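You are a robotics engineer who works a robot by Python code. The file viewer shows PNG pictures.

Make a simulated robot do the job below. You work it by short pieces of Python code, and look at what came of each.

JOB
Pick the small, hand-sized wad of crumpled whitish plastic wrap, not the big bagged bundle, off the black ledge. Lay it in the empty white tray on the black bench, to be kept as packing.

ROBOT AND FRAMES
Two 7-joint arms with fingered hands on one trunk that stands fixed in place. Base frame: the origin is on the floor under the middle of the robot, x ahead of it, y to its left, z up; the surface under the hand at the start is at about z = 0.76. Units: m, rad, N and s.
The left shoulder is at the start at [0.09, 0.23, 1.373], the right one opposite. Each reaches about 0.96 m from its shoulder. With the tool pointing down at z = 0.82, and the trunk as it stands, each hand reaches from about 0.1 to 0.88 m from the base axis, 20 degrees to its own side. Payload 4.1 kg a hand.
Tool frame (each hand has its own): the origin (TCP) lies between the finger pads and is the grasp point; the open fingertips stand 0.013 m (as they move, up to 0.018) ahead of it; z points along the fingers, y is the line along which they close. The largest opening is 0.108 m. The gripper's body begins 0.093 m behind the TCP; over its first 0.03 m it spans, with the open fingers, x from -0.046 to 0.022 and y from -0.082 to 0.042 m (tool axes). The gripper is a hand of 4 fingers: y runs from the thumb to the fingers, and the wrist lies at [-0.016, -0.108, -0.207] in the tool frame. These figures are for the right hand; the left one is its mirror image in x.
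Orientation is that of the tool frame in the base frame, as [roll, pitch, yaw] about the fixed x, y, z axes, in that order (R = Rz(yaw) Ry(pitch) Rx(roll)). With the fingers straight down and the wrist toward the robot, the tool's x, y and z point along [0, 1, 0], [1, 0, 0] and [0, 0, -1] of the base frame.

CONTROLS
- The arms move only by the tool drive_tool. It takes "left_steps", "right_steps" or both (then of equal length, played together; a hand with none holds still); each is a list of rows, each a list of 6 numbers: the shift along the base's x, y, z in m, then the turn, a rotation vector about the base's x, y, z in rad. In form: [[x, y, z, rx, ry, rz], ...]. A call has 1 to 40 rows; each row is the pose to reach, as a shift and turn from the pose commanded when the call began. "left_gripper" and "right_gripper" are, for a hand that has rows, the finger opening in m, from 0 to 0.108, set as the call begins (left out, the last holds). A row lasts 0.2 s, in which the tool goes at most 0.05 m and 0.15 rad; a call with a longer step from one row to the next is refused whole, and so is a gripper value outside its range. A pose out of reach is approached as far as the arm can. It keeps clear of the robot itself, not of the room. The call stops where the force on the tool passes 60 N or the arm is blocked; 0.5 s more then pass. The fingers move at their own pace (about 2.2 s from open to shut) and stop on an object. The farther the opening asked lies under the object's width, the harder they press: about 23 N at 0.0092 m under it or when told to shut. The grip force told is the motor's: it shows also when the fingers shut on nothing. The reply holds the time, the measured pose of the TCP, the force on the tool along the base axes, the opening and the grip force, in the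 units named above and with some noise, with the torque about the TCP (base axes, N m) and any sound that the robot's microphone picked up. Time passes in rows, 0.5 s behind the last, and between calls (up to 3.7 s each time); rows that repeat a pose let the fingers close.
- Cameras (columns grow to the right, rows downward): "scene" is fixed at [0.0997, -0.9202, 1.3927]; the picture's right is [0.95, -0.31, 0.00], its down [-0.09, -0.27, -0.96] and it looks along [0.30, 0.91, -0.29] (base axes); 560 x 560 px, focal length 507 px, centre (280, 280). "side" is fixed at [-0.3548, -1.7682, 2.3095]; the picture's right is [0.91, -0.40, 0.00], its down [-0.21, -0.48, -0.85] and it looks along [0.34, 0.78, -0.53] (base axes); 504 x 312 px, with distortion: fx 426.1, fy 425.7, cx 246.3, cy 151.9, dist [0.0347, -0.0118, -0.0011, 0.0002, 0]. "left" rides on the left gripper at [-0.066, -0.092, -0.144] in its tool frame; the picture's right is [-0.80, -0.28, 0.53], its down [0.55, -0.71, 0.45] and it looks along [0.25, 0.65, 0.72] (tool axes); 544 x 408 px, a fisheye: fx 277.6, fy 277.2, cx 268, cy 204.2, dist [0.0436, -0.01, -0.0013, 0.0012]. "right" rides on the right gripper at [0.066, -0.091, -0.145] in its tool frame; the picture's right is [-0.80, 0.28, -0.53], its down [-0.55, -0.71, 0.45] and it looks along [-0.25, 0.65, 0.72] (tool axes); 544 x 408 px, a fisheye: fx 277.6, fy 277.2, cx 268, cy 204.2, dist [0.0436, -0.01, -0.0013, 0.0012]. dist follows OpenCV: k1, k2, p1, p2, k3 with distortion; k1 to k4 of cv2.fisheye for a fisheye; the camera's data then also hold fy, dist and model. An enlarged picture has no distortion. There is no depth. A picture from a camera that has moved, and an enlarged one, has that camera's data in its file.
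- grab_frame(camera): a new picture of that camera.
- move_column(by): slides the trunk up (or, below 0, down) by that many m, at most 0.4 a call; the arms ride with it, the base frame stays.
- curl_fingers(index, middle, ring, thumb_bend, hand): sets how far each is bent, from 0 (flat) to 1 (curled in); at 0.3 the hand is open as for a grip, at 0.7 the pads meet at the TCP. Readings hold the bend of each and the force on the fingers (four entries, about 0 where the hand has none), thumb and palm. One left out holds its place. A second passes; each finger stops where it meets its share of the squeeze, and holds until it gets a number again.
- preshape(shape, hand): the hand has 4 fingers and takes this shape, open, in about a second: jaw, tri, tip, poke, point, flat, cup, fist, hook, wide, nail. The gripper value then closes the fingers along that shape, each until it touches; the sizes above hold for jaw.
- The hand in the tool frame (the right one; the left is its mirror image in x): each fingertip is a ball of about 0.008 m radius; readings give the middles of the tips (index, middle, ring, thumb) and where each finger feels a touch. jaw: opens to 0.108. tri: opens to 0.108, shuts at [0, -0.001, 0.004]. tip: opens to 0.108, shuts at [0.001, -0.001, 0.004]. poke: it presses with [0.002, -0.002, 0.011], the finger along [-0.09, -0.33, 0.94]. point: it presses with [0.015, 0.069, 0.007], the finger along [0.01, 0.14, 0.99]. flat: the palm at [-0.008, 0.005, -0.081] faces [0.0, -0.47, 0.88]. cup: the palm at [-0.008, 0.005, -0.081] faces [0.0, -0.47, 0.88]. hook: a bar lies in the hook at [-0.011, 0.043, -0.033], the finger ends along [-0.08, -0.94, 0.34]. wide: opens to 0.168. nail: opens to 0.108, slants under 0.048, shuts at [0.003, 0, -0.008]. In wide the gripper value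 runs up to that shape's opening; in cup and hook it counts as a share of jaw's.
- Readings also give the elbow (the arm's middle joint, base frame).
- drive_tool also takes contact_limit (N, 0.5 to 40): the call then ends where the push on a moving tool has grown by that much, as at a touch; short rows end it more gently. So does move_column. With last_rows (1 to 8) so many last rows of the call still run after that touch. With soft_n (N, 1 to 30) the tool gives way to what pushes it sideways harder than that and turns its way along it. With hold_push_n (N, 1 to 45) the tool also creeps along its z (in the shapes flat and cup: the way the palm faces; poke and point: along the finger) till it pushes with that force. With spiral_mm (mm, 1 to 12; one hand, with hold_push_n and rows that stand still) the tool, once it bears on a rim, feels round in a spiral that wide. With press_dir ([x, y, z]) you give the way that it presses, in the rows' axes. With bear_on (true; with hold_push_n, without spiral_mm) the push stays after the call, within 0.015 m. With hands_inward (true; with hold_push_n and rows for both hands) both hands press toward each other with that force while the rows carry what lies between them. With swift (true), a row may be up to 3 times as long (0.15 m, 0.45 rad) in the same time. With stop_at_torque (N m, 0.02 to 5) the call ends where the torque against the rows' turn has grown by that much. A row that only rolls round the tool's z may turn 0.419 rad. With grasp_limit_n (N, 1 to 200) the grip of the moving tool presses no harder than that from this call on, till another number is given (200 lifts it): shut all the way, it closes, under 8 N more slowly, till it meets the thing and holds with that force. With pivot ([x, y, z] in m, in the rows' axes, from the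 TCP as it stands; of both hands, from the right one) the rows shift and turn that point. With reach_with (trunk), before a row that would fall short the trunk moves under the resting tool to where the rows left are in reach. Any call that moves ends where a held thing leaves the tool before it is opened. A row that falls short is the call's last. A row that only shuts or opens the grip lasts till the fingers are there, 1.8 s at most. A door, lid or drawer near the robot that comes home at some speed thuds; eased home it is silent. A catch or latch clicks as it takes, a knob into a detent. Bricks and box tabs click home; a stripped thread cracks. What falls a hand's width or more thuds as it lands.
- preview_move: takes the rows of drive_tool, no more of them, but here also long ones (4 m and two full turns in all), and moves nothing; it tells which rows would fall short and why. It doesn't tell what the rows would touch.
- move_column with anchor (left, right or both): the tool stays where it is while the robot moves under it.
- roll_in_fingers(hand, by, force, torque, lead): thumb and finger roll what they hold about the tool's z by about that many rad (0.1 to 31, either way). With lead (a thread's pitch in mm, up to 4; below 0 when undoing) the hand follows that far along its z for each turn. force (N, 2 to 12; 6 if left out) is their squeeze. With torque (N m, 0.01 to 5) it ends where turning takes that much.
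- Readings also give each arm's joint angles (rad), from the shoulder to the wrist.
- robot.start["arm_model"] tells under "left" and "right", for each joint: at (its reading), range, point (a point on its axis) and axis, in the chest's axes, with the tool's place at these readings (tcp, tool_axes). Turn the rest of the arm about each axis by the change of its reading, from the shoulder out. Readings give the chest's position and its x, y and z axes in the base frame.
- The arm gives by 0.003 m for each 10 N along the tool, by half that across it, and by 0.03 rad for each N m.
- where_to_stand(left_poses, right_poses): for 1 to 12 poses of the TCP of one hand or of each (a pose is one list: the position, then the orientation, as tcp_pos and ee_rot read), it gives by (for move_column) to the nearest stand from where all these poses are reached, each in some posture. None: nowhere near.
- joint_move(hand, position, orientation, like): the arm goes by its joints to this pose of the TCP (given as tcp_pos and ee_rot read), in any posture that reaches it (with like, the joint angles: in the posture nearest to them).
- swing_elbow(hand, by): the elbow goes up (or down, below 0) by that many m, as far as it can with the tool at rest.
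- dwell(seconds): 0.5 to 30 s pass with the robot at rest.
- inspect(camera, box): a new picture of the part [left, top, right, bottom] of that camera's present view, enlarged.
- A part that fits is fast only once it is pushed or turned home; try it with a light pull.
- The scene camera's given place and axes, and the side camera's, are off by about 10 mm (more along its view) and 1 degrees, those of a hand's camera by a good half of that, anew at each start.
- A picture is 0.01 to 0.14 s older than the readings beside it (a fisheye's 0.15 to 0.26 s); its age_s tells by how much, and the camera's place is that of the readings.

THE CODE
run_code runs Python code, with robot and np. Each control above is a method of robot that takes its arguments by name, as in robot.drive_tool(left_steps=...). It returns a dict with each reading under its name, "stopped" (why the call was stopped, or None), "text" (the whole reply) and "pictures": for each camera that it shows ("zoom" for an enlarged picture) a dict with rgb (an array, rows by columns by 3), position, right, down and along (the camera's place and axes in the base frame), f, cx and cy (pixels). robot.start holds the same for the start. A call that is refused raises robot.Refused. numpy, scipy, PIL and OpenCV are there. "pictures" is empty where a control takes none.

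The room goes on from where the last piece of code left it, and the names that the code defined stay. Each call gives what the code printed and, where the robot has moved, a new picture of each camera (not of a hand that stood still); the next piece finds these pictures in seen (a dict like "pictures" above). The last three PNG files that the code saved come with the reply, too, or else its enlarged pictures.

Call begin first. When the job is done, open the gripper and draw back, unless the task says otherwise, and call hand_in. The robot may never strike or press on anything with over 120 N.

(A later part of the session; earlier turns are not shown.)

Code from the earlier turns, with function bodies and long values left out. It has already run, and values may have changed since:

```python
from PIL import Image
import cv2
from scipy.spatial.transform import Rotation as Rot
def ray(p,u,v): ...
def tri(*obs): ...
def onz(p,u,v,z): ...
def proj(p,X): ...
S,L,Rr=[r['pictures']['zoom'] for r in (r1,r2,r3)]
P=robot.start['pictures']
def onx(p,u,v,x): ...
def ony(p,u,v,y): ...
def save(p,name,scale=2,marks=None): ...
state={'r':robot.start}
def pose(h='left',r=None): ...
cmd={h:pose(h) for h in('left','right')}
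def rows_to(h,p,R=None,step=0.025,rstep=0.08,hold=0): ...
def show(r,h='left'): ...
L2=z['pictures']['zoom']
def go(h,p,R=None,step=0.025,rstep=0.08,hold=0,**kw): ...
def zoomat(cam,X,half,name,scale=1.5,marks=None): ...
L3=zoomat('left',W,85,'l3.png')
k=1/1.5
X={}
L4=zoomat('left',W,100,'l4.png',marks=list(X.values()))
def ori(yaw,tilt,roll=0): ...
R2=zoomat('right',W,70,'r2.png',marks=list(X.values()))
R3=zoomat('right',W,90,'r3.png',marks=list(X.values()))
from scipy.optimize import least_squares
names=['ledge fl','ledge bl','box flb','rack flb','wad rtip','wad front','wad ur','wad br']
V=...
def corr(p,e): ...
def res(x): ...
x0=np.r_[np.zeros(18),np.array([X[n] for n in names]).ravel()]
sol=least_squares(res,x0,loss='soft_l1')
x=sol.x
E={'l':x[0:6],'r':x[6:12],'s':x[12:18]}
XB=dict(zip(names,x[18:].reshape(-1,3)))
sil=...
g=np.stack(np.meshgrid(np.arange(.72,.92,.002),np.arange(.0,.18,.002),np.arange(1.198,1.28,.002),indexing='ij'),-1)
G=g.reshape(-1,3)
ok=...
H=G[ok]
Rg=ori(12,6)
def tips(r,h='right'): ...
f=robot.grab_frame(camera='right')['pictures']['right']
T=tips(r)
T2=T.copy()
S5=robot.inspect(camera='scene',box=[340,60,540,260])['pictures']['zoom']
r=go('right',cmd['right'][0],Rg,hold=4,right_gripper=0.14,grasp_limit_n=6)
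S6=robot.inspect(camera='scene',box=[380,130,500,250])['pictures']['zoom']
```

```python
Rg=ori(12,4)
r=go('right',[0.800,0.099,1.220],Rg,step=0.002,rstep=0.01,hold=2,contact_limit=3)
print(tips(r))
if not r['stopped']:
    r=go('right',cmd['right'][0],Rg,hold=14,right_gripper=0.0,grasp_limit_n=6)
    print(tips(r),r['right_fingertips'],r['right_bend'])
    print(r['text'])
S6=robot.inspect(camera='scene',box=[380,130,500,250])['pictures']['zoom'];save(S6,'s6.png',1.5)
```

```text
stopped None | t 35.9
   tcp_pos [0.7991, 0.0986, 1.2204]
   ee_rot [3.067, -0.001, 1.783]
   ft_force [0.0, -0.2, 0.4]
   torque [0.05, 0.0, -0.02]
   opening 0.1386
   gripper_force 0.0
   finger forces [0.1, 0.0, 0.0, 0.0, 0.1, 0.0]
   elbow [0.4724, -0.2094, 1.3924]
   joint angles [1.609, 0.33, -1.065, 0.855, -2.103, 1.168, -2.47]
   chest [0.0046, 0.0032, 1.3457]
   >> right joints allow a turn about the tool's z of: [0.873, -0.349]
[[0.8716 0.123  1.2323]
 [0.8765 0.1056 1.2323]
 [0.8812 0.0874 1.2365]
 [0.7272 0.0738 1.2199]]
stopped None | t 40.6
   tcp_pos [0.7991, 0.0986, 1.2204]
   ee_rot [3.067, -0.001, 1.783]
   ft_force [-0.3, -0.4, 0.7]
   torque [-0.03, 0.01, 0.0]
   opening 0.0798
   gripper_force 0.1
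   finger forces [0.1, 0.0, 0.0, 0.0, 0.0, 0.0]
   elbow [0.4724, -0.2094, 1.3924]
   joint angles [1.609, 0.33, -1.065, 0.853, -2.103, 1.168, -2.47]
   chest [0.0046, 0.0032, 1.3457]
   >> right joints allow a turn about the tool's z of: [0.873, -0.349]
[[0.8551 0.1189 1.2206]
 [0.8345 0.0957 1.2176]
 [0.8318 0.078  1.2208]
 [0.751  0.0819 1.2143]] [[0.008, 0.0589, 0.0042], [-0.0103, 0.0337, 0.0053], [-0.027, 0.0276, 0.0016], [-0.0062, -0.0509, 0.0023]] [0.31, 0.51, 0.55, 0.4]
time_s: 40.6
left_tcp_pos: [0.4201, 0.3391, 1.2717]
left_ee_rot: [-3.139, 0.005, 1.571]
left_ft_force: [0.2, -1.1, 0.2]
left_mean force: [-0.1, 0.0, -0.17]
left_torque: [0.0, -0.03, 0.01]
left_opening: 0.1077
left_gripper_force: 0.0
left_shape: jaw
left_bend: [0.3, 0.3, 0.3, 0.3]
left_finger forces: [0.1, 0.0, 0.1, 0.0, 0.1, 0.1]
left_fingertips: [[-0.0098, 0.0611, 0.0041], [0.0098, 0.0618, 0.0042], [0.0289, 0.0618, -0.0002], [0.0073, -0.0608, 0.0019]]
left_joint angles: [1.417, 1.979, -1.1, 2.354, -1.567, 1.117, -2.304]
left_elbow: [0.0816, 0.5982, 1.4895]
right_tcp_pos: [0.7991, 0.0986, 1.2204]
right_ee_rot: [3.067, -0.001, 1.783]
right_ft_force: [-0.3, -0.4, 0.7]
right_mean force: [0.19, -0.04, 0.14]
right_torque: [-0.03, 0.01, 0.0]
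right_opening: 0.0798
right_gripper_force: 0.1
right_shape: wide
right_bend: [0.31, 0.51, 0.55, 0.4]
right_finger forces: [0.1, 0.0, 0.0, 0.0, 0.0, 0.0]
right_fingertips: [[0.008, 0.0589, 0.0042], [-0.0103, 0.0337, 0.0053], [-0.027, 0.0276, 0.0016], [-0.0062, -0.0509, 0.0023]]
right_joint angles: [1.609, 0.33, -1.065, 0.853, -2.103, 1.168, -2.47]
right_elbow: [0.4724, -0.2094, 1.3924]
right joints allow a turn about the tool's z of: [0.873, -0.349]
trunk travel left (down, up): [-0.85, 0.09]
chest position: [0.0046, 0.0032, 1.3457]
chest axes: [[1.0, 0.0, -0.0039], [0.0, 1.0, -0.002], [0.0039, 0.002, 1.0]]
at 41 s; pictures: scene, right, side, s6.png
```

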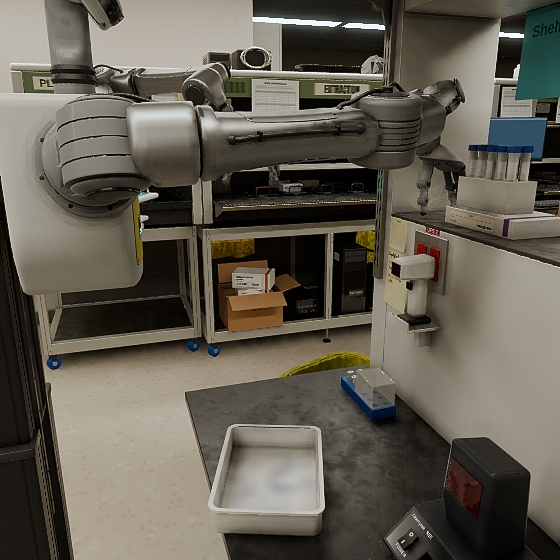

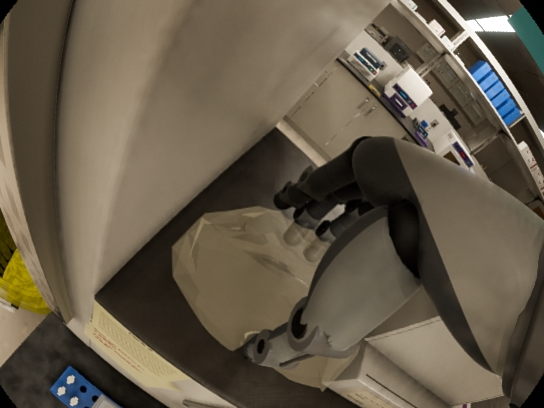

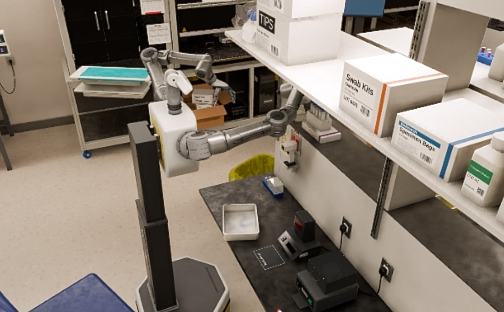

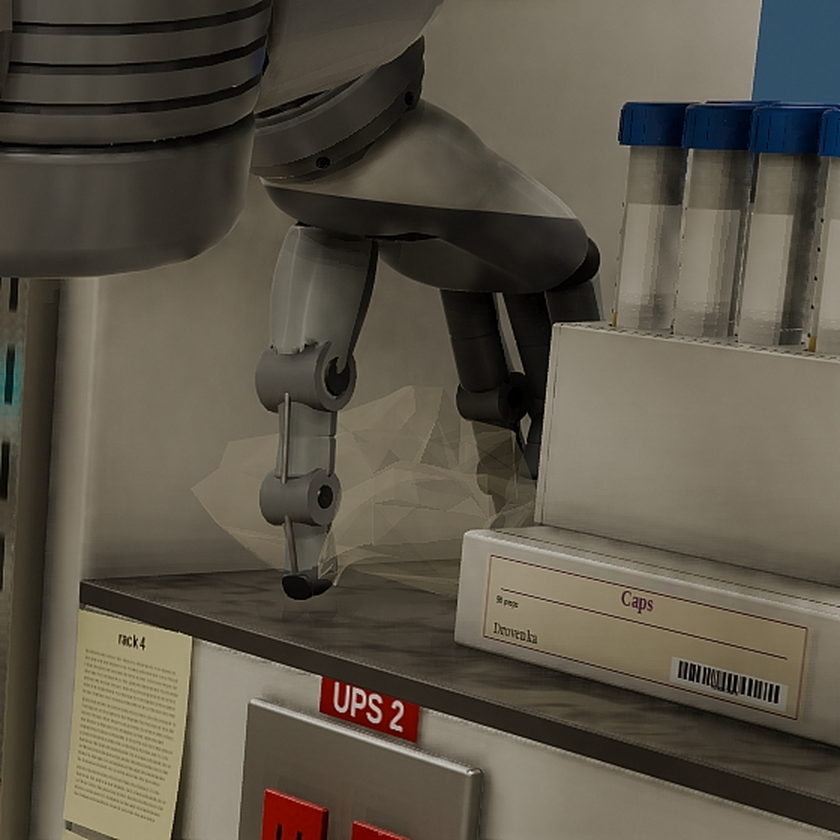

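```python
for i in range(2):
    r=robot.dwell(seconds=1.0);state['r']=r
    print(r['time_s'],r['right_opening'],r['right_gripper_force'],r['right_finger forces'],r['right_bend'],r['right_fingertips'])
print([l for l in r['text'].split('\n') if not l.startswith(('left_'))])
S6=robot.inspect(camera='scene',box=[380,130,500,250])['pictures']['zoom'];save(S6,'s6.png',1.5)
save(robot.inspect(camera='right',box=[150,160,398,408])['pictures']['zoom'],'r6.png',1.5)
```

```text
41.6 0.0775 5.7 [0.1, 0.0, 0.1, 0.1, 0.0, 0.1] [0.32, 0.51, 0.47, 0.41] [[0.0082, 0.0565, 0.0047], [-0.0103, 0.0337, 0.0053], [-0.0279, 0.0407, -0.0007], [-0.005, -0.0463, 0.0033]]
42.7 0.0711 6.1 [0.0, 0.0, 0.0, 0.0, 0.0, 0.0] [0.36, 0.52, 0.48, 0.44] [[0.0081, 0.0533, 0.0066], [-0.0091, 0.0314, 0.0055], [-0.0273, 0.0374, 0.0001], [-0.0049, -0.0429, 0.0042]]
['time_s: 42.7', 'right_tcp_pos: [0.7991, 0.0986, 1.2204]', 'right_ee_rot: [3.067, -0.001, 1.783]', 'right_ft_force: [-1.3, -0.4, 0.1]', 'right_mean force: [-0.13, -0.08, 0.05]', 'right_torque: [-0.04, 0.02, -0.02]', 'right_opening: 0.0711', 'right_gripper_force: 6.1', 'right_shape: wide', 'right_bend: [0.36, 0.52, 0.48, 0.44]', 'right_finger forces: [0.0, 0.0, 0.0, 0.0, 0.0, 0.0]', 'right_fingertips: [[0.0081, 0.0533, 0.0066], [-0.0091, 0.0314, 0.0055], [-0.0273, 0.0374, 0.0001], [-0.0049, -0.0429, 0.0042]]', 'right_joint angles: [1.609, 0.33, -1.065, 0.853, -2.103, 1.168, -2.47]', 'right_elbow: [0.4724, -0.2094, 1.3924]', 'trunk travel left (down, up): [-0.85, 0.09]', 'chest position: [0.0046, 0.0032, 1.3457]', 'chest axes: [[1.0, 0.0, -0.0039], [0.0, 1.0, -0.002], [0.0039, 0.002, 1.0]]']
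at 43 s; pictures: scene, right, side, s6.png, r6.png
```

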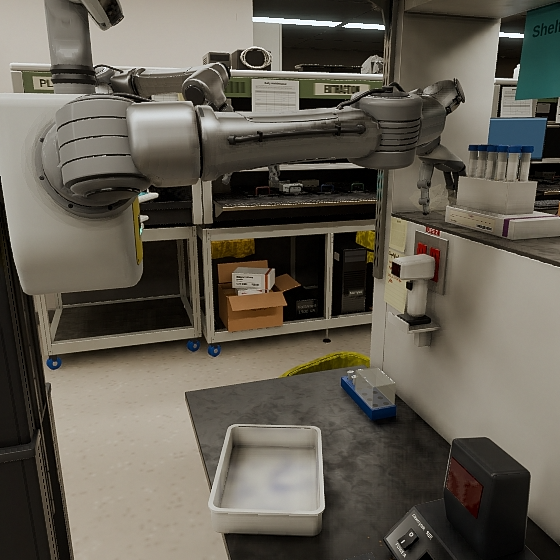

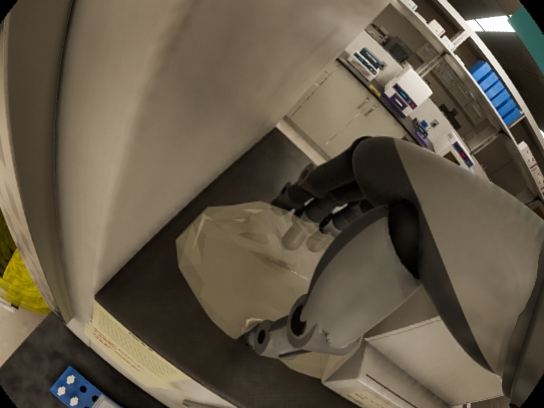

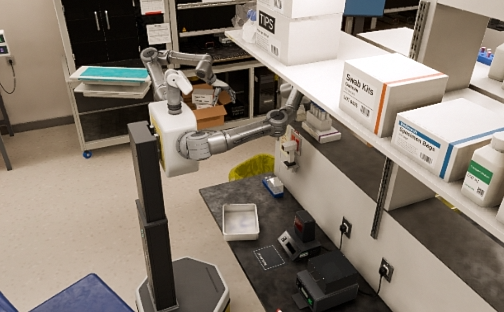

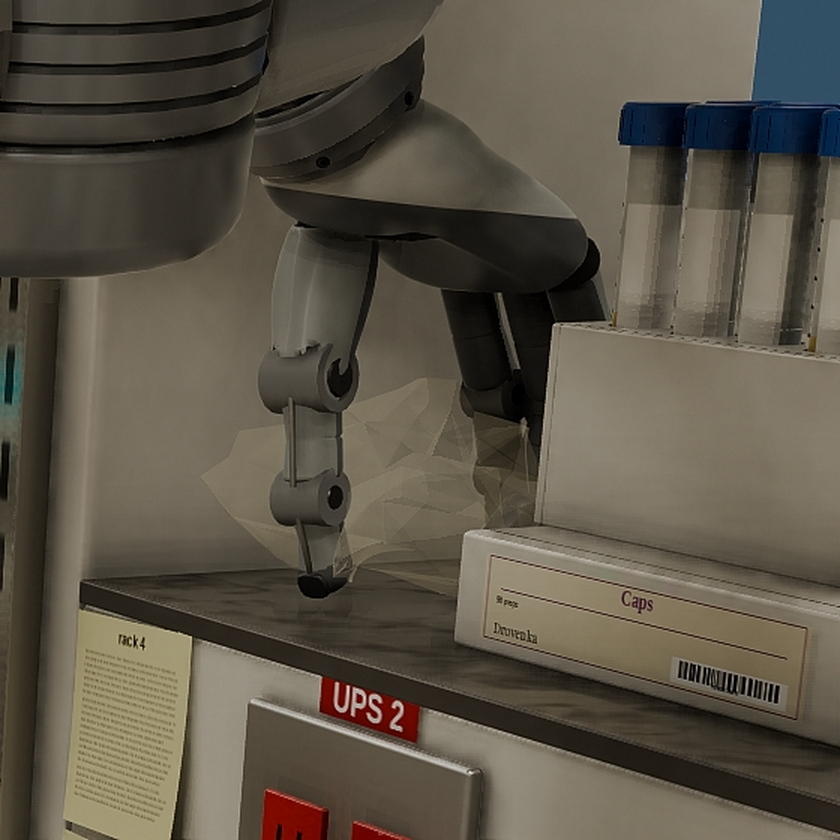

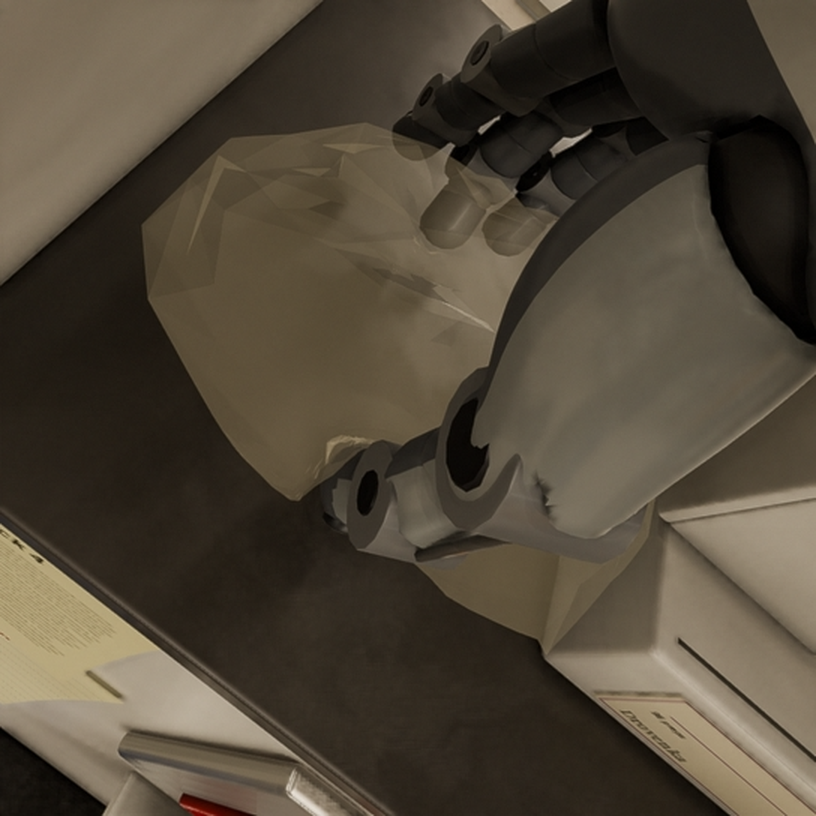

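```python
r=go('right',[0.790,0.101,1.26],Rg,step=0.005,hold=2)
print(r['right_bend'],r['right_fingertips'])
S6=robot.inspect(camera='scene',box=[380,130,500,250])['pictures']['zoom'];save(S6,'s6.png',1.5)
save(robot.inspect(camera='right',box=[150,160,398,408])['pictures']['zoom'],'r6.png',1.5)
```

```text
stopped None | t 45.4
   tcp_pos [0.7867, 0.0999, 1.2588]
   ee_rot [3.071, 0.0, 1.78]
   ft_force [-0.6, 0.2, 0.0]
   torque [-0.02, -0.01, 0.02]
   opening 0.0657
   gripper_force 6.1
   finger forces [0.0, 0.0, 0.0, 0.1, 0.0, 0.1]
   elbow [0.4711, -0.2105, 1.4082]
   joint angles [1.649, 0.349, -1.023, 0.885, -2.096, 1.243, -2.471]
   chest [0.0043, 0.0027, 1.3446]
   >> right joints allow a turn about the tool's z of: [0.873, -0.349]
[0.38, 0.54, 0.51, 0.46] [[0.0083, 0.0503, 0.006], [-0.0097, 0.0284, 0.0061], [-0.0271, 0.0344, -0.0001], [-0.0043, -0.0406, 0.0025]]
at 45 s; pictures: scene, right, side, s6.png, r6.png
```

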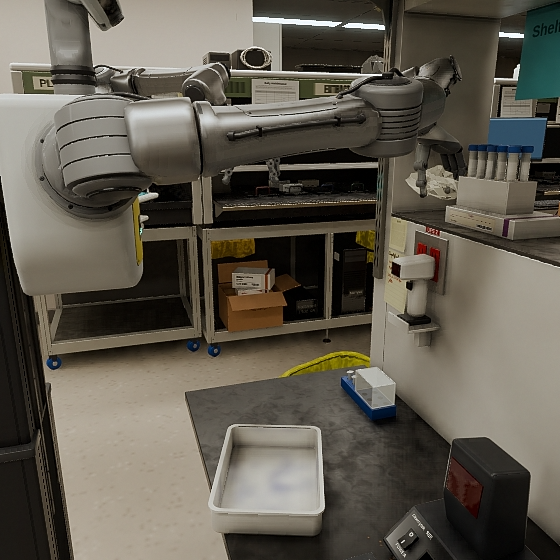

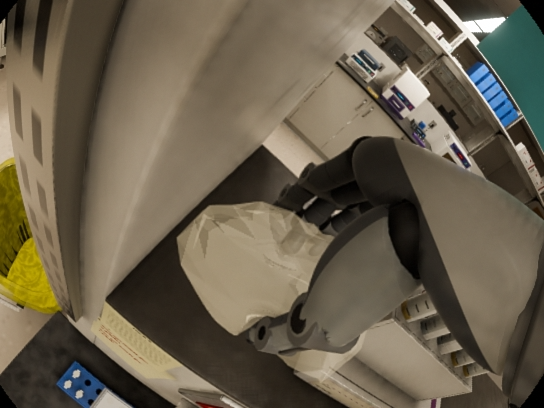

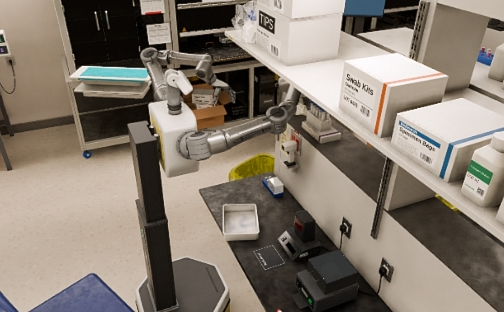

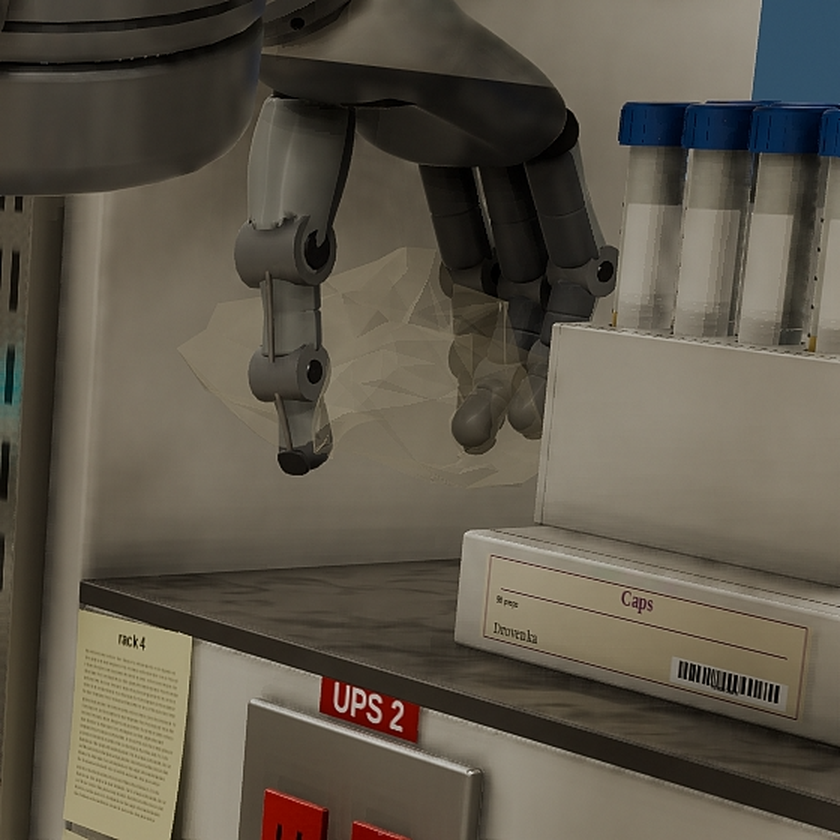

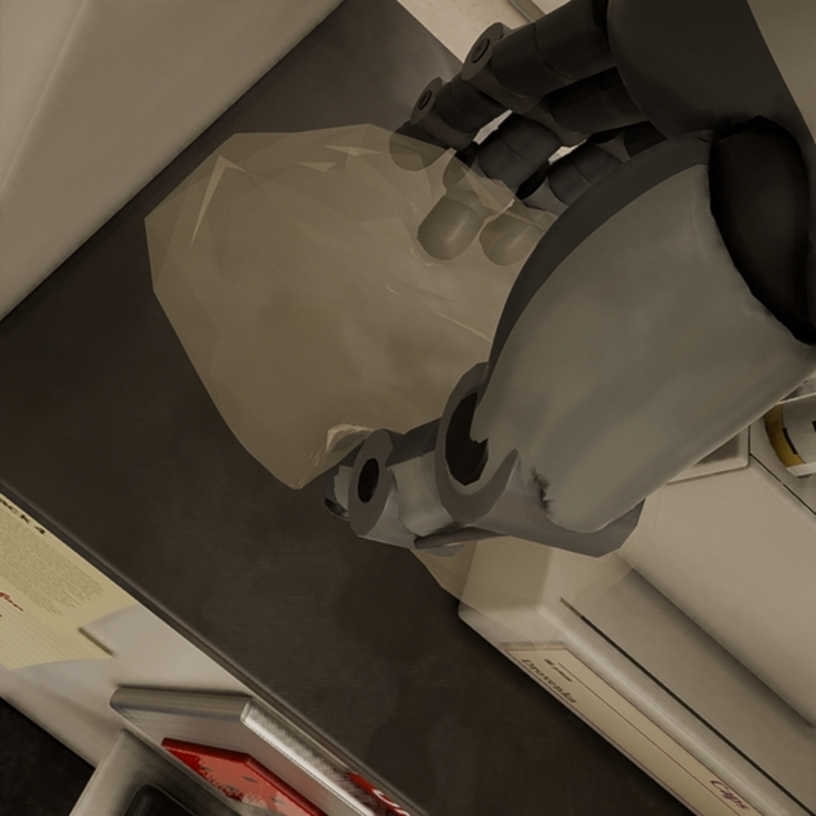

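```python
r=go('right',[0.70,0.096,1.272],Rg,step=0.01)
r=go('right',[0.55,0.04,1.27],Rg,step=0.015,hold=1)
cs,cr,cl=corr(P['scene'],E['s']),corr(P['right'],E['r']),corr(P['left'],E['l'])
TR=[tri((cs,231,425),(cr,88,317),(cl,488,339)),tri((cs,320,427),(cr,136,279),(cl,476,274)),tri((cs,325,516),(cr,193,340)),tri((cs,207,509),(cr,150,384))]
for t in TR: print(t)
TC=np.mean([t[0] for t in TR],0);print(TC)
print('bench',tri((cs,185,392),(cr,7,285),(cl,416,402)))
```

```text
stopped None | t 47.9
   tcp_pos [0.6971, 0.0948, 1.273]
   ee_rot [3.071, 0.0, 1.78]
   ft_force [0.5, 0.5, 0.2]
   torque [0.0, 0.01, -0.01]
   opening 0.0649
   gripper_force 6.0
   finger forces [0.1, 0.0, 0.1, 0.0, 0.1, 0.0]
   elbow [0.4753, -0.2595, 1.4236]
   joint angles [1.648, 0.483, -1.054, 1.304, -2.087, 1.395, -2.203]
   chest [0.0039, 0.0026, 1.3446]
   >> right joints allow a turn about the tool's z of: [1.571, -0.524]
stopped None | t 50.8
   tcp_pos [0.5488, 0.0392, 1.2717]
   ee_rot [3.071, 0.0, 1.78]
   ft_force [0.1, -1.0, -0.3]
   torque [-0.01, -0.01, 0.01]
   opening 0.0613
   gripper_force 5.8
   finger forces [0.0, 0.0, 0.1, 0.1, 0.0, 0.0]
   elbow [0.4595, -0.3314, 1.4342]
   joint angles [1.607, 0.674, -1.007, 1.902, -2.042, 1.625, -1.854]
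   chest [0.0045, 0.0021, 1.3466]
   >> right joints allow a turn about the tool's z of: [5.76, -0.873]
(array([0.2783, 0.0008, 0.8046]), [0.0043, 0.0046, 0.0036])
(array([ 0.451, -0.063,  0.806]), [0.0029, 0.0044, 0.006])
(array([ 0.3697, -0.2925,  0.7967]), [0.0029, 0.0029])
(array([ 0.1926, -0.2274,  0.802 ]), [0.0063, 0.0063])
[ 0.3229 -0.1455  0.8023]
bench (array([0.2143, 0.2558, 0.7576]), [0.0067, 0.0071, 0.0032])
at 51 s; pictures: scene, right, side
```

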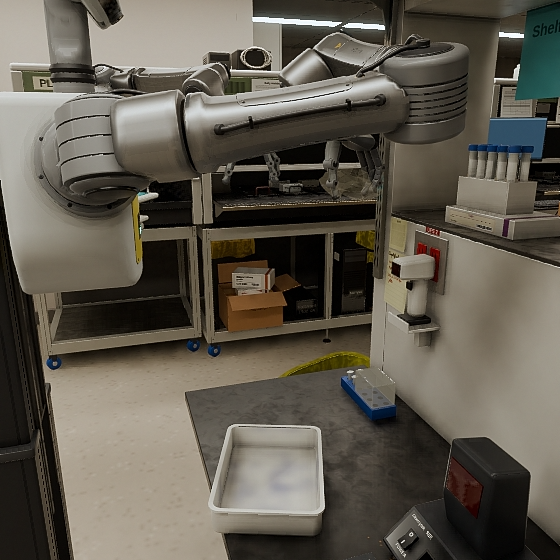

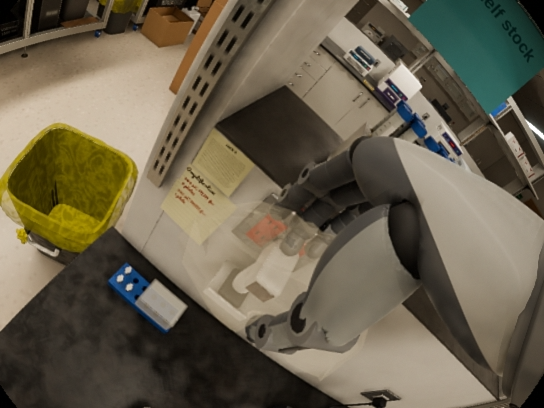

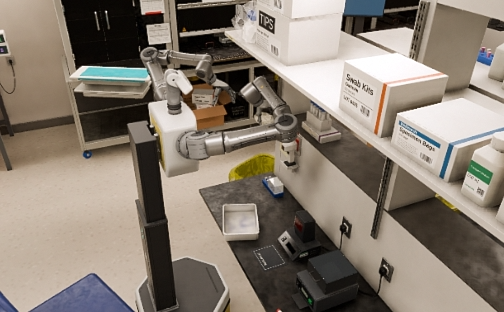

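```python
p0,Rc=cmd['right']
way=[([0.45,-0.06,1.08],ori(40,2)),([0.317,-0.143,0.90],ori(70,0)),([0.317,-0.143,0.785],ori(70,0))]
pv=robot.preview_move(right_steps=[list(map(float,np.r_[np.array(p)-p0,(R*Rc.inv()).as_rotvec()])) for p,R in way]);print(pv['text'])
if 'every row is in reach' in pv['text']:
    r=go('right',*way[0],step=0.018,rstep=0.05)
```

```text
every row is in reach
right fingertips at the last pose, as now bent (base frame): [[0.324, -0.096, 0.779], [0.333, -0.122, 0.779], [0.351, -0.124, 0.785], [0.305, -0.182, 0.782]]
stopped None | t 54.2
   tcp_pos [0.4498, -0.0599, 1.0814]
   ee_rot [3.107, -0.003, 2.271]
   ft_force [-0.5, 0.3, -0.2]
   torque [0.0, 0.01, 0.03]
   opening 0.0464
   gripper_force 6.0
   finger forces [0.0, 0.0, 0.1, 0.0, 0.1, 0.0]
   elbow [0.3848, -0.4803, 1.3222]
   joint angles [1.176, 0.991, -1.166, 2.314, -2.236, 1.143, -2.18]
   chest [0.0045, 0.0019, 1.3471]
   >> right joints allow a turn about the tool's z of: [5.585, -0.524]
at 54 s; pictures: scene, right, side
```

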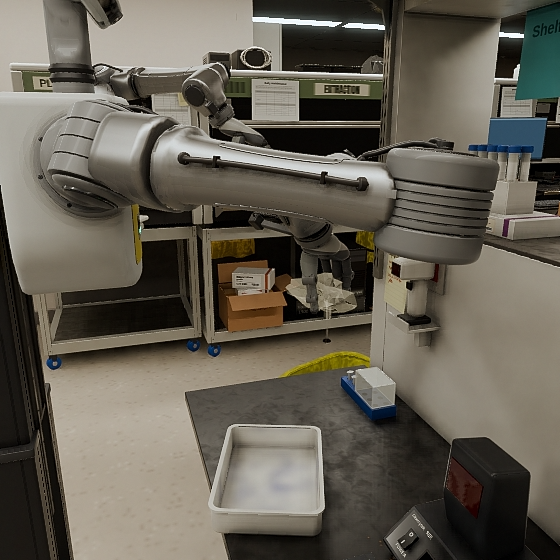

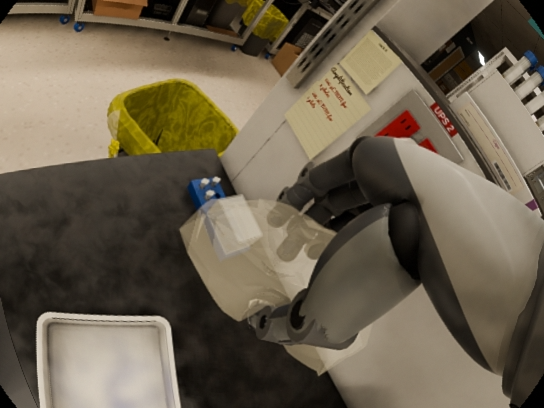

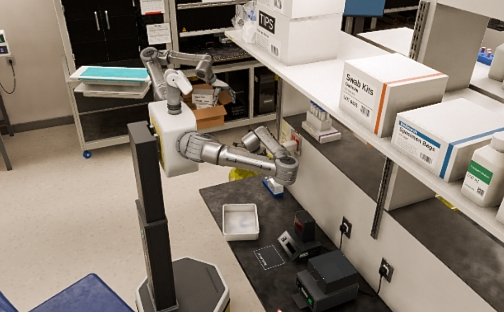

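```python
r=go('right',[0.317,-0.143,0.87],ori(70,0),step=0.018,rstep=0.05,hold=1)
print(r['right_bend'],r['right_fingertips'])
S7=robot.inspect(camera='scene',box=[170,350,380,560])['pictures']['zoom'];save(corr(S7,E['s']),'s7.png',1.5,marks=[t[0] for t in TR]+[TC,[TC[0],TC[1],0.765]]+list(tips(r)))
f=robot.grab_frame(camera='right')['pictures']['right'];save(corr(f,E['r']),'r7.png',2,marks=[t[0] for t in TR]+[TC,[TC[0],TC[1],0.765]])
```

```text
stopped None | t 58.7
   tcp_pos [0.315, -0.1455, 0.8695]
   ee_rot [-3.138, -0.002, 2.792]
   ft_force [0.3, -0.4, -0.4]
   torque [-0.01, 0.0, -0.02]
   opening 0.0403
   gripper_force 5.2
   finger forces [0.0, 0.0, 0.0, 0.0, 0.0, 0.0]
   elbow [0.2953, -0.542, 1.2456]
   joint angles [0.838, 1.122, -1.599, 2.225, -2.553, 0.529, -2.717]
   chest [0.0032, 0.0002, 1.3468]
   >> right joints allow a turn about the tool's z of: [0.698, -1.396]
[0.47, 0.6, 0.54, 0.53] [[0.0075, 0.0379, 0.0047], [-0.009, 0.0183, 0.007], [-0.0275, 0.0309, 0.0], [-0.0019, -0.0307, 0.0029]]
at 59 s; pictures: scene, right, side, s7.png, r7.png
```

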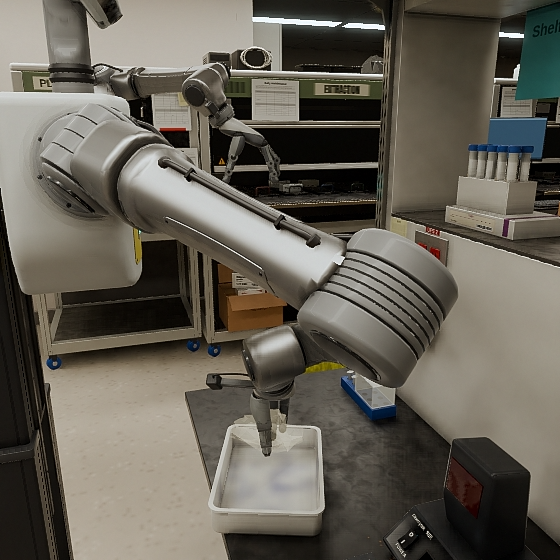

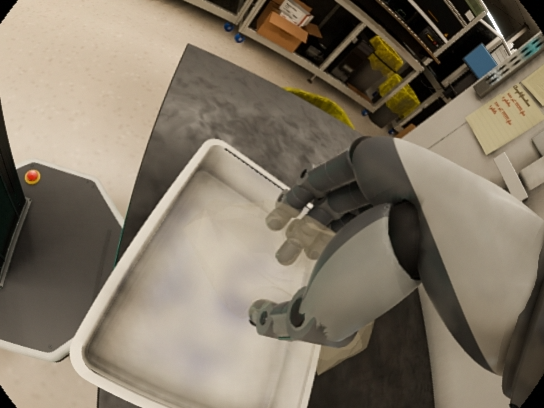

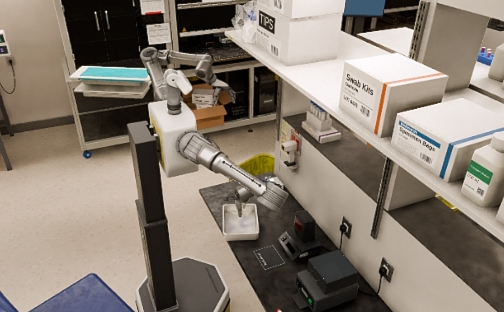

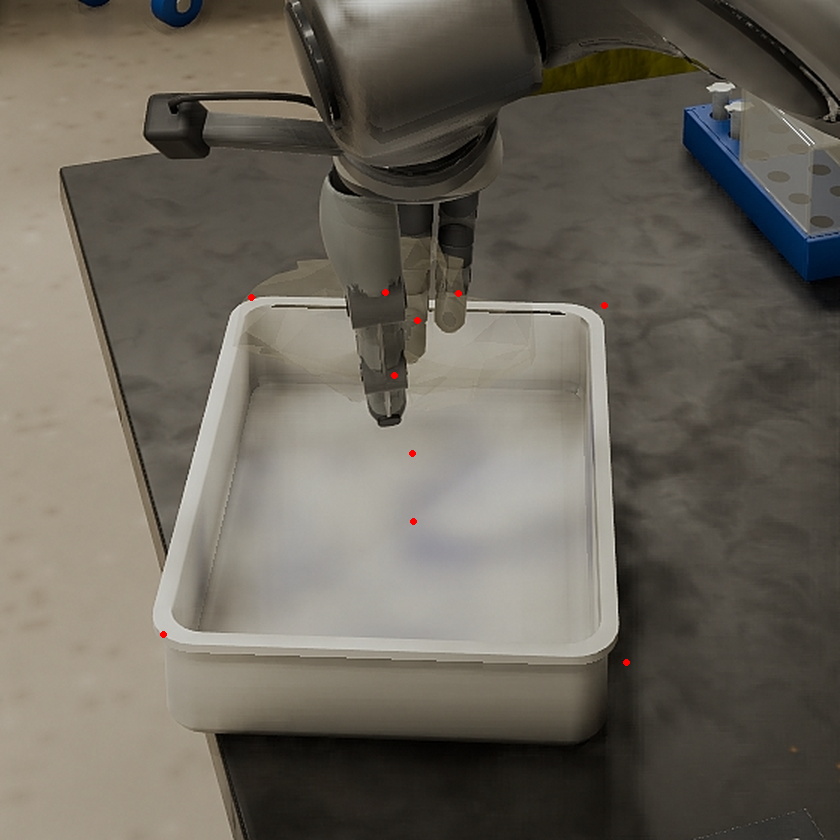

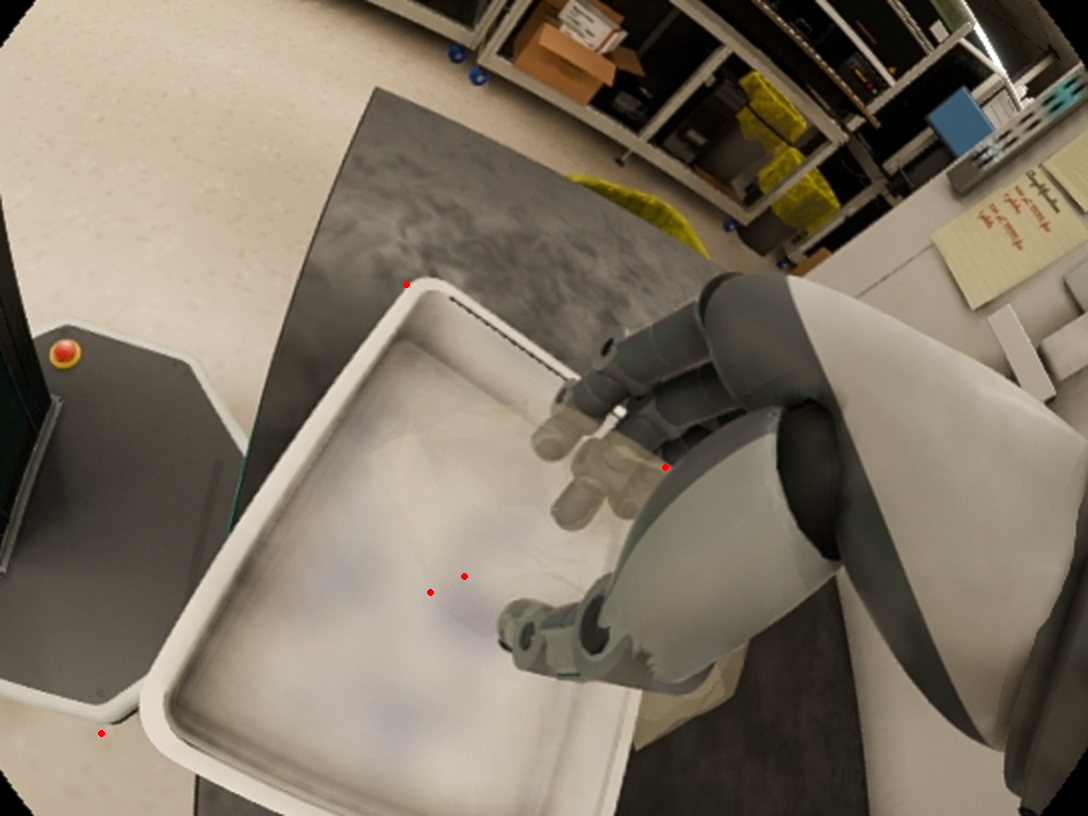

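```python
Rp=ori(70,0)
r=go('right',[0.324,-0.142,0.83],Rp,step=0.008)
r=go('right',[0.324,-0.142,0.79],Rp,step=0.004,hold=2,contact_limit=2.5)
S7=robot.inspect(camera='scene',box=[170,370,360,560])['pictures']['zoom'];save(S7,'s7.png',1.5)
```

```text
stopped None | t 60.4
   tcp_pos [0.3213, -0.1425, 0.8311]
   ee_rot [-3.138, -0.002, 2.792]
   ft_force [1.0, -0.7, 0.1]
   torque [-0.03, -0.02, 0.03]
   opening 0.0402
   gripper_force 5.6
   finger forces [0.0, 0.0, 0.1, 0.0, 0.1, 0.0]
   elbow [0.2943, -0.5293, 1.2224]
   joint angles [0.794, 1.058, -1.613, 2.121, -2.595, 0.483, -2.726]
   chest [0.0033, 0.0002, 1.3468]
   >> right joints allow a turn about the tool's z of: [0.524, -1.396]
stopped None | t 63.3
   tcp_pos [0.3209, -0.1419, 0.7887]
   ee_rot [-3.138, -0.002, 2.792]
   ft_force [-0.7, 0.3, -1.5]
   torque [0.0, -0.04, 0.01]
   opening 0.0382
   gripper_force 6.7
   finger forces [0.1, 0.0, 0.0, 0.1, 0.1, 0.0]
   elbow [0.2965, -0.5192, 1.1959]
   joint angles [0.745, 1.002, -1.627, 2.009, -2.639, 0.424, -2.737]
   chest [0.0032, 0.0002, 1.3468]
   >> right joints allow a turn about the tool's z of: [0.698, -1.222]
at 63 s; pictures: scene, right, side, s7.png
```

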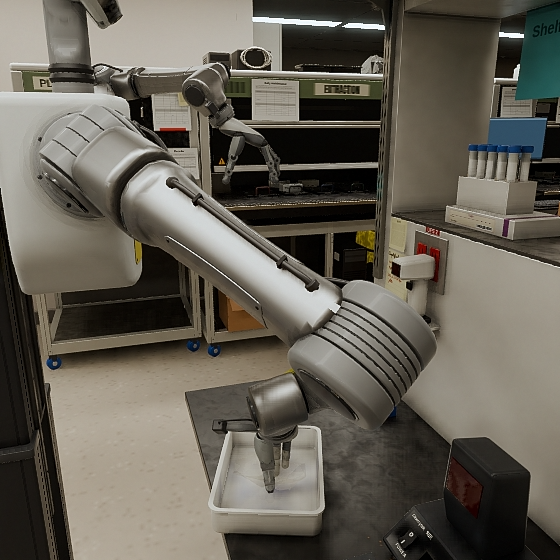

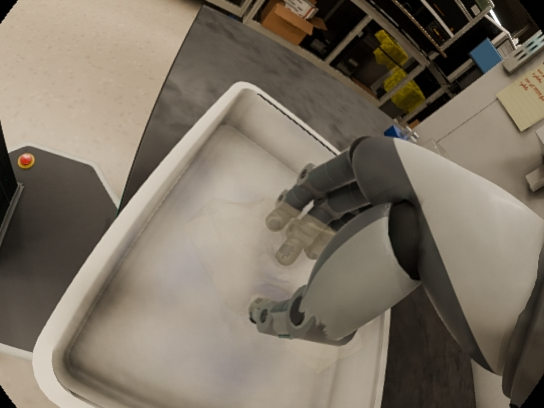

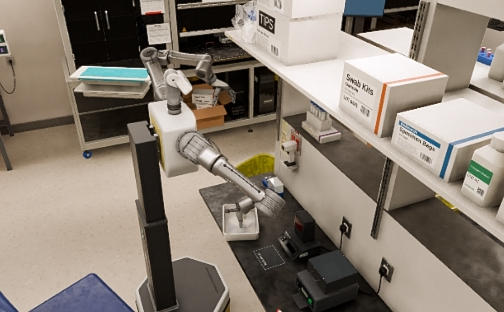

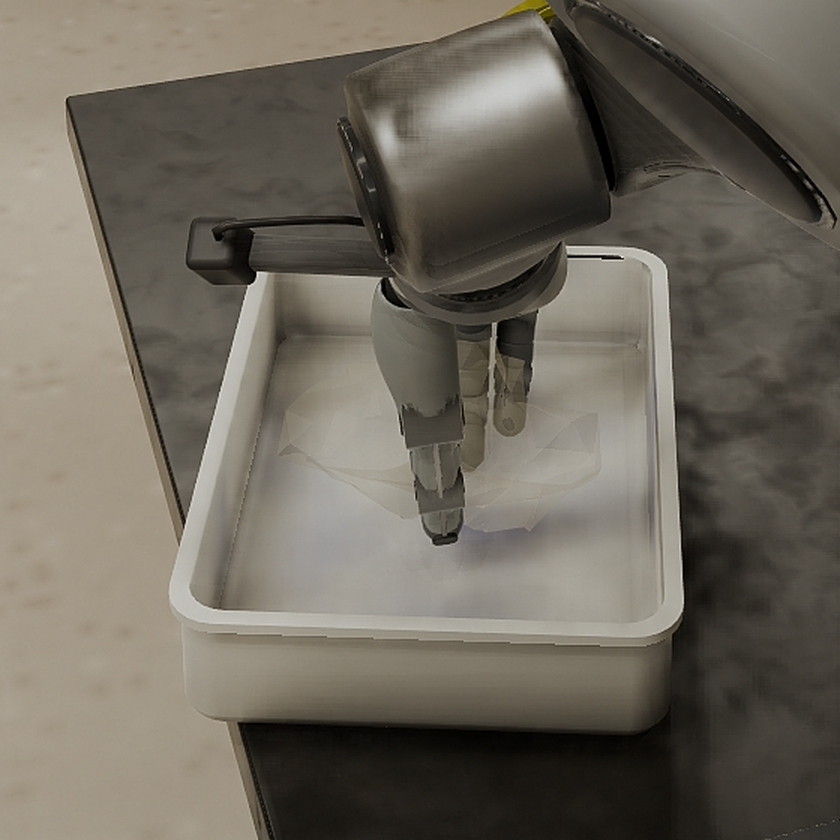

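```python
r=go('right',[0.325,-0.142,0.784],Rp,step=0.002,hold=1,contact_limit=2.0)
pz=cmd['right'][0].copy()
if r['stopped']: pz[2]+=0.002
for o in (0.07,0.10,0.125,0.148):
    r=go('right',pz,Rp,hold=3,right_gripper=o)
print(r['right_fingertips'])
S7=robot.inspect(camera='scene',box=[170,370,360,560])['pictures']['zoom'];save(S7,'s7.png',1.5)
save(robot.inspect(camera='right',box=[110,110,408,408])['pictures']['zoom'],'r6.png',1.5)
```

```text
stopped None | t 64.8
   tcp_pos [0.3219, -0.1419, 0.7839]
   ee_rot [-3.138, -0.002, 2.792]
   ft_force [0.0, 0.6, 0.9]
   torque [0.01, 0.04, -0.01]
   opening 0.0357
   gripper_force 5.7
   finger forces [0.1, 0.0, 0.0, 0.0, 0.0, 0.0]
   elbow [0.2988, -0.5155, 1.1945]
   joint angles [0.742, 0.995, -1.63, 1.993, -2.642, 0.414, -2.737]
   chest [0.0032, 0.0002, 1.3468]
   >> right joints allow a turn about the tool's z of: [0.698, -1.222]
stopped None | t 66.7
   tcp_pos [0.3218, -0.1419, 0.7842]
   ee_rot [-3.14, -0.002, 2.792]
   ft_force [0.2, 0.7, 1.7]
   torque [0.05, 0.0, 0.02]
   opening 0.0697
   gripper_force 1.9
   finger forces [0.0, 0.0, 0.0, 0.0, 0.0, 0.1]
   elbow [0.2988, -0.5155, 1.1945]
   joint angles [0.742, 0.995, -1.63, 1.993, -2.642, 0.412, -2.738]
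   chest [0.0031, 0.0002, 1.3468]
   >> right joints allow a turn about the tool's z of: [0.698, -1.222]
stopped None | t 68.4
   tcp_pos [0.3218, -0.1419, 0.7838]
   ee_rot [-3.138, -0.002, 2.792]
   ft_force [0.4, -0.3, 0.0]
   torque [-0.01, 0.01, 0.01]
   opening 0.1013
   gripper_force 0.1
   finger forces [0.0, 0.0, 0.0, 0.0, 0.0, 0.0]
   elbow [0.2988, -0.5155, 1.1945]
   joint angles [0.742, 0.993, -1.63, 1.991, -2.642, 0.414, -2.737]
   chest [0.0032, 0.0002, 1.3468]
   >> right joints allow a turn about the tool's z of: [0.698, -1.222]
stopped None | t 70.2
   tcp_pos [0.3218, -0.1419, 0.7838]
   ee_rot [-3.138, -0.002, 2.792]
   ft_force [-0.2, -0.1, -0.1]
   torque [0.0, -0.04, 0.02]
   opening 0.1236
   gripper_force 0.0
   finger forces [0.0, 0.0, 0.0, 0.1, 0.1, 0.0]
   elbow [0.2988, -0.5155, 1.1945]
   joint angles [0.742, 0.993, -1.632, 1.991, -2.642, 0.414, -2.738]
   chest [0.0032, 0.0002, 1.3468]
   >> right joints allow a turn about the tool's z of: [0.698, -1.222]
stopped None | t 71.6
   tcp_pos [0.3218, -0.1419, 0.7838]
   ee_rot [-3.138, -0.002, 2.792]
   ft_force [-0.1, 0.5, 0.1]
   torque [-0.01, 0.0, -0.02]
   opening 0.1477
   gripper_force 0.0
   finger forces [0.1, 0.0, 0.1, 0.0, 0.0, 0.1]
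   elbow [0.2988, -0.5155, 1.1945]
   joint angles [0.742, 0.993, -1.632, 1.991, -2.642, 0.414, -2.738]
   chest [0.0032, 0.0002, 1.3468]
   >> right joints allow a turn about the tool's z of: [0.698, -1.222]
[[0.0077, 0.0813, -0.0097], [-0.0101, 0.0823, -0.0086], [-0.028, 0.082, -0.0136], [-0.0102, -0.083, -0.0098]]
at 72 s; pictures: scene, right, side, s7.png, r6.png
```

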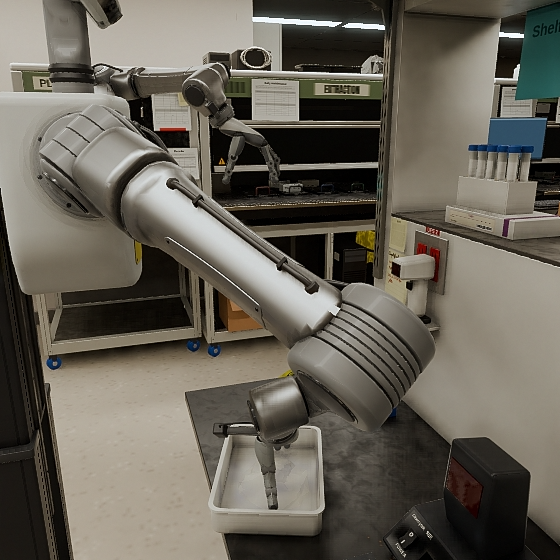

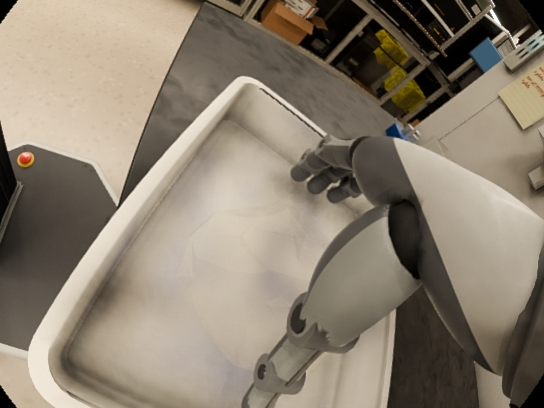

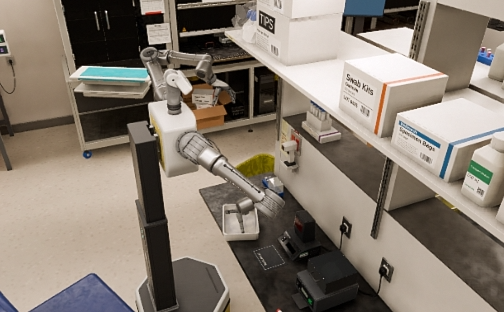

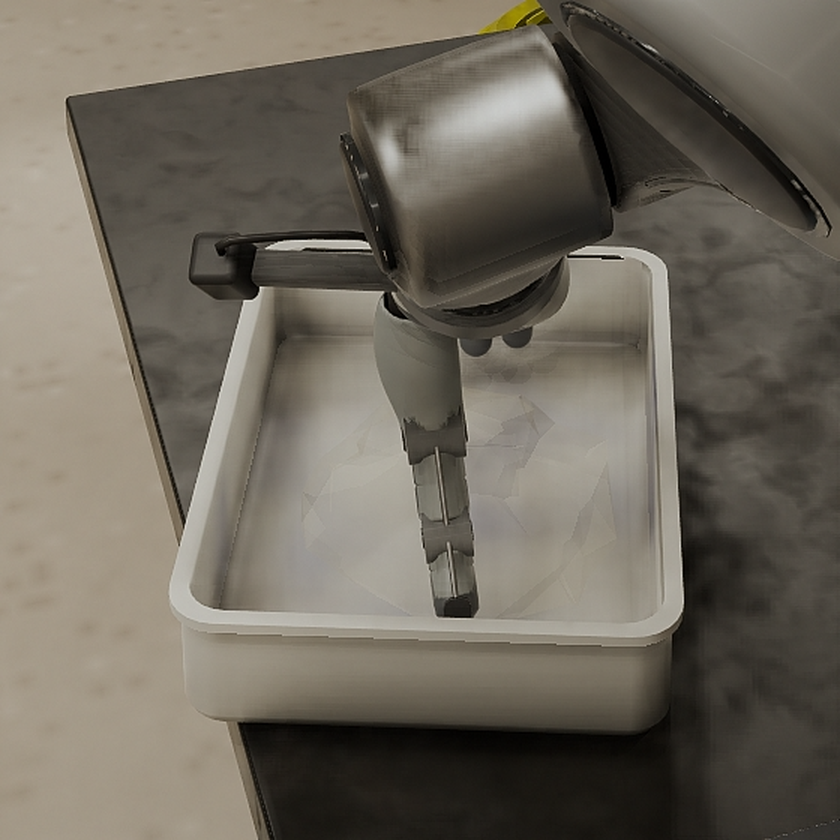

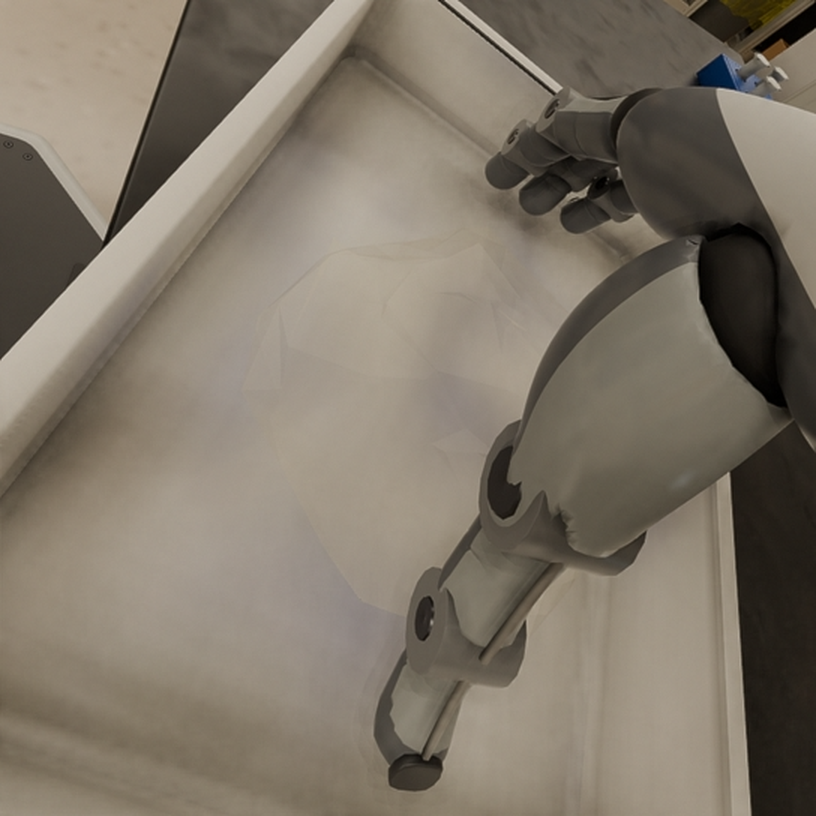

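```python
r=go('right',[0.325,-0.142,0.87],Rp,step=0.008)
r=go('right',[0.37,-0.12,1.03],ori(50,0),step=0.02,hold=2)
r=robot.dwell(seconds=2);state['r']=r
S8=robot.inspect(camera='scene',box=[185,390,355,560])['pictures']['zoom']
im=np.clip((S8['rgb'].astype(float)-70)*2.0,0,255).astype('uint8');Image.fromarray(im).resize((840,840),Image.LANCZOS).save('s8.png')
R8=zoomat('right',[0.323,-0.146,0.78],100,'r8.png')
fs=robot.grab_frame(camera='scene')['pictures']['scene']['rgb'];fd=robot.grab_frame(camera='side')['pictures']['side']['rgb']
top=np.hstack([P['scene']['rgb'],fs]);bot=np.hstack([P['side']['rgb'],fd]);bot=np.pad(bot,((0,0),(0,top.shape[1]-bot.shape[1]),(0,0)))
Image.fromarray(np.vstack([top,bot]).astype('uint8')).save('cmp.png')
```

```text
stopped None | t 74.3
   tcp_pos [0.3221, -0.1436, 0.8695]
   ee_rot [-3.138, -0.002, 2.792]
   ft_force [-0.8, 0.4, -0.5]
   torque [-0.03, 0.01, 0.02]
   opening 0.1477
   gripper_force 0.0
   finger forces [0.0, 0.1, 0.0, 0.0, 0.1, 0.1]
   elbow [0.302, -0.5379, 1.2516]
   joint angles [0.857, 1.114, -1.606, 2.21, -2.536, 0.522, -2.723]
   chest [0.0032, 0.0001, 1.3467]
   >> right joints allow a turn about the tool's z of: [0.698, -1.396]
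stopped None | t 76.5
   tcp_pos [0.3678, -0.12, 1.0308]
   ee_rot [-3.138, 0.003, 2.439]
   ft_force [0.3, 0.2, -0.4]
   torque [0.03, -0.03, -0.02]
   opening 0.1477
   gripper_force 0.1
   finger forces [0.0, 0.0, 0.0, 0.0, 0.0, 0.0]
   elbow [0.3201, -0.5408, 1.3136]
   joint angles [1.021, 1.176, -1.258, 2.485, -2.327, 0.981, -2.321]
   chest [0.0033, 0.0004, 1.3467]
   >> right joints allow a turn about the tool's z of: [0.0, -0.349]
at 79 s; pictures: scene, right, side, s8.png, r8.png, cmp.png
```

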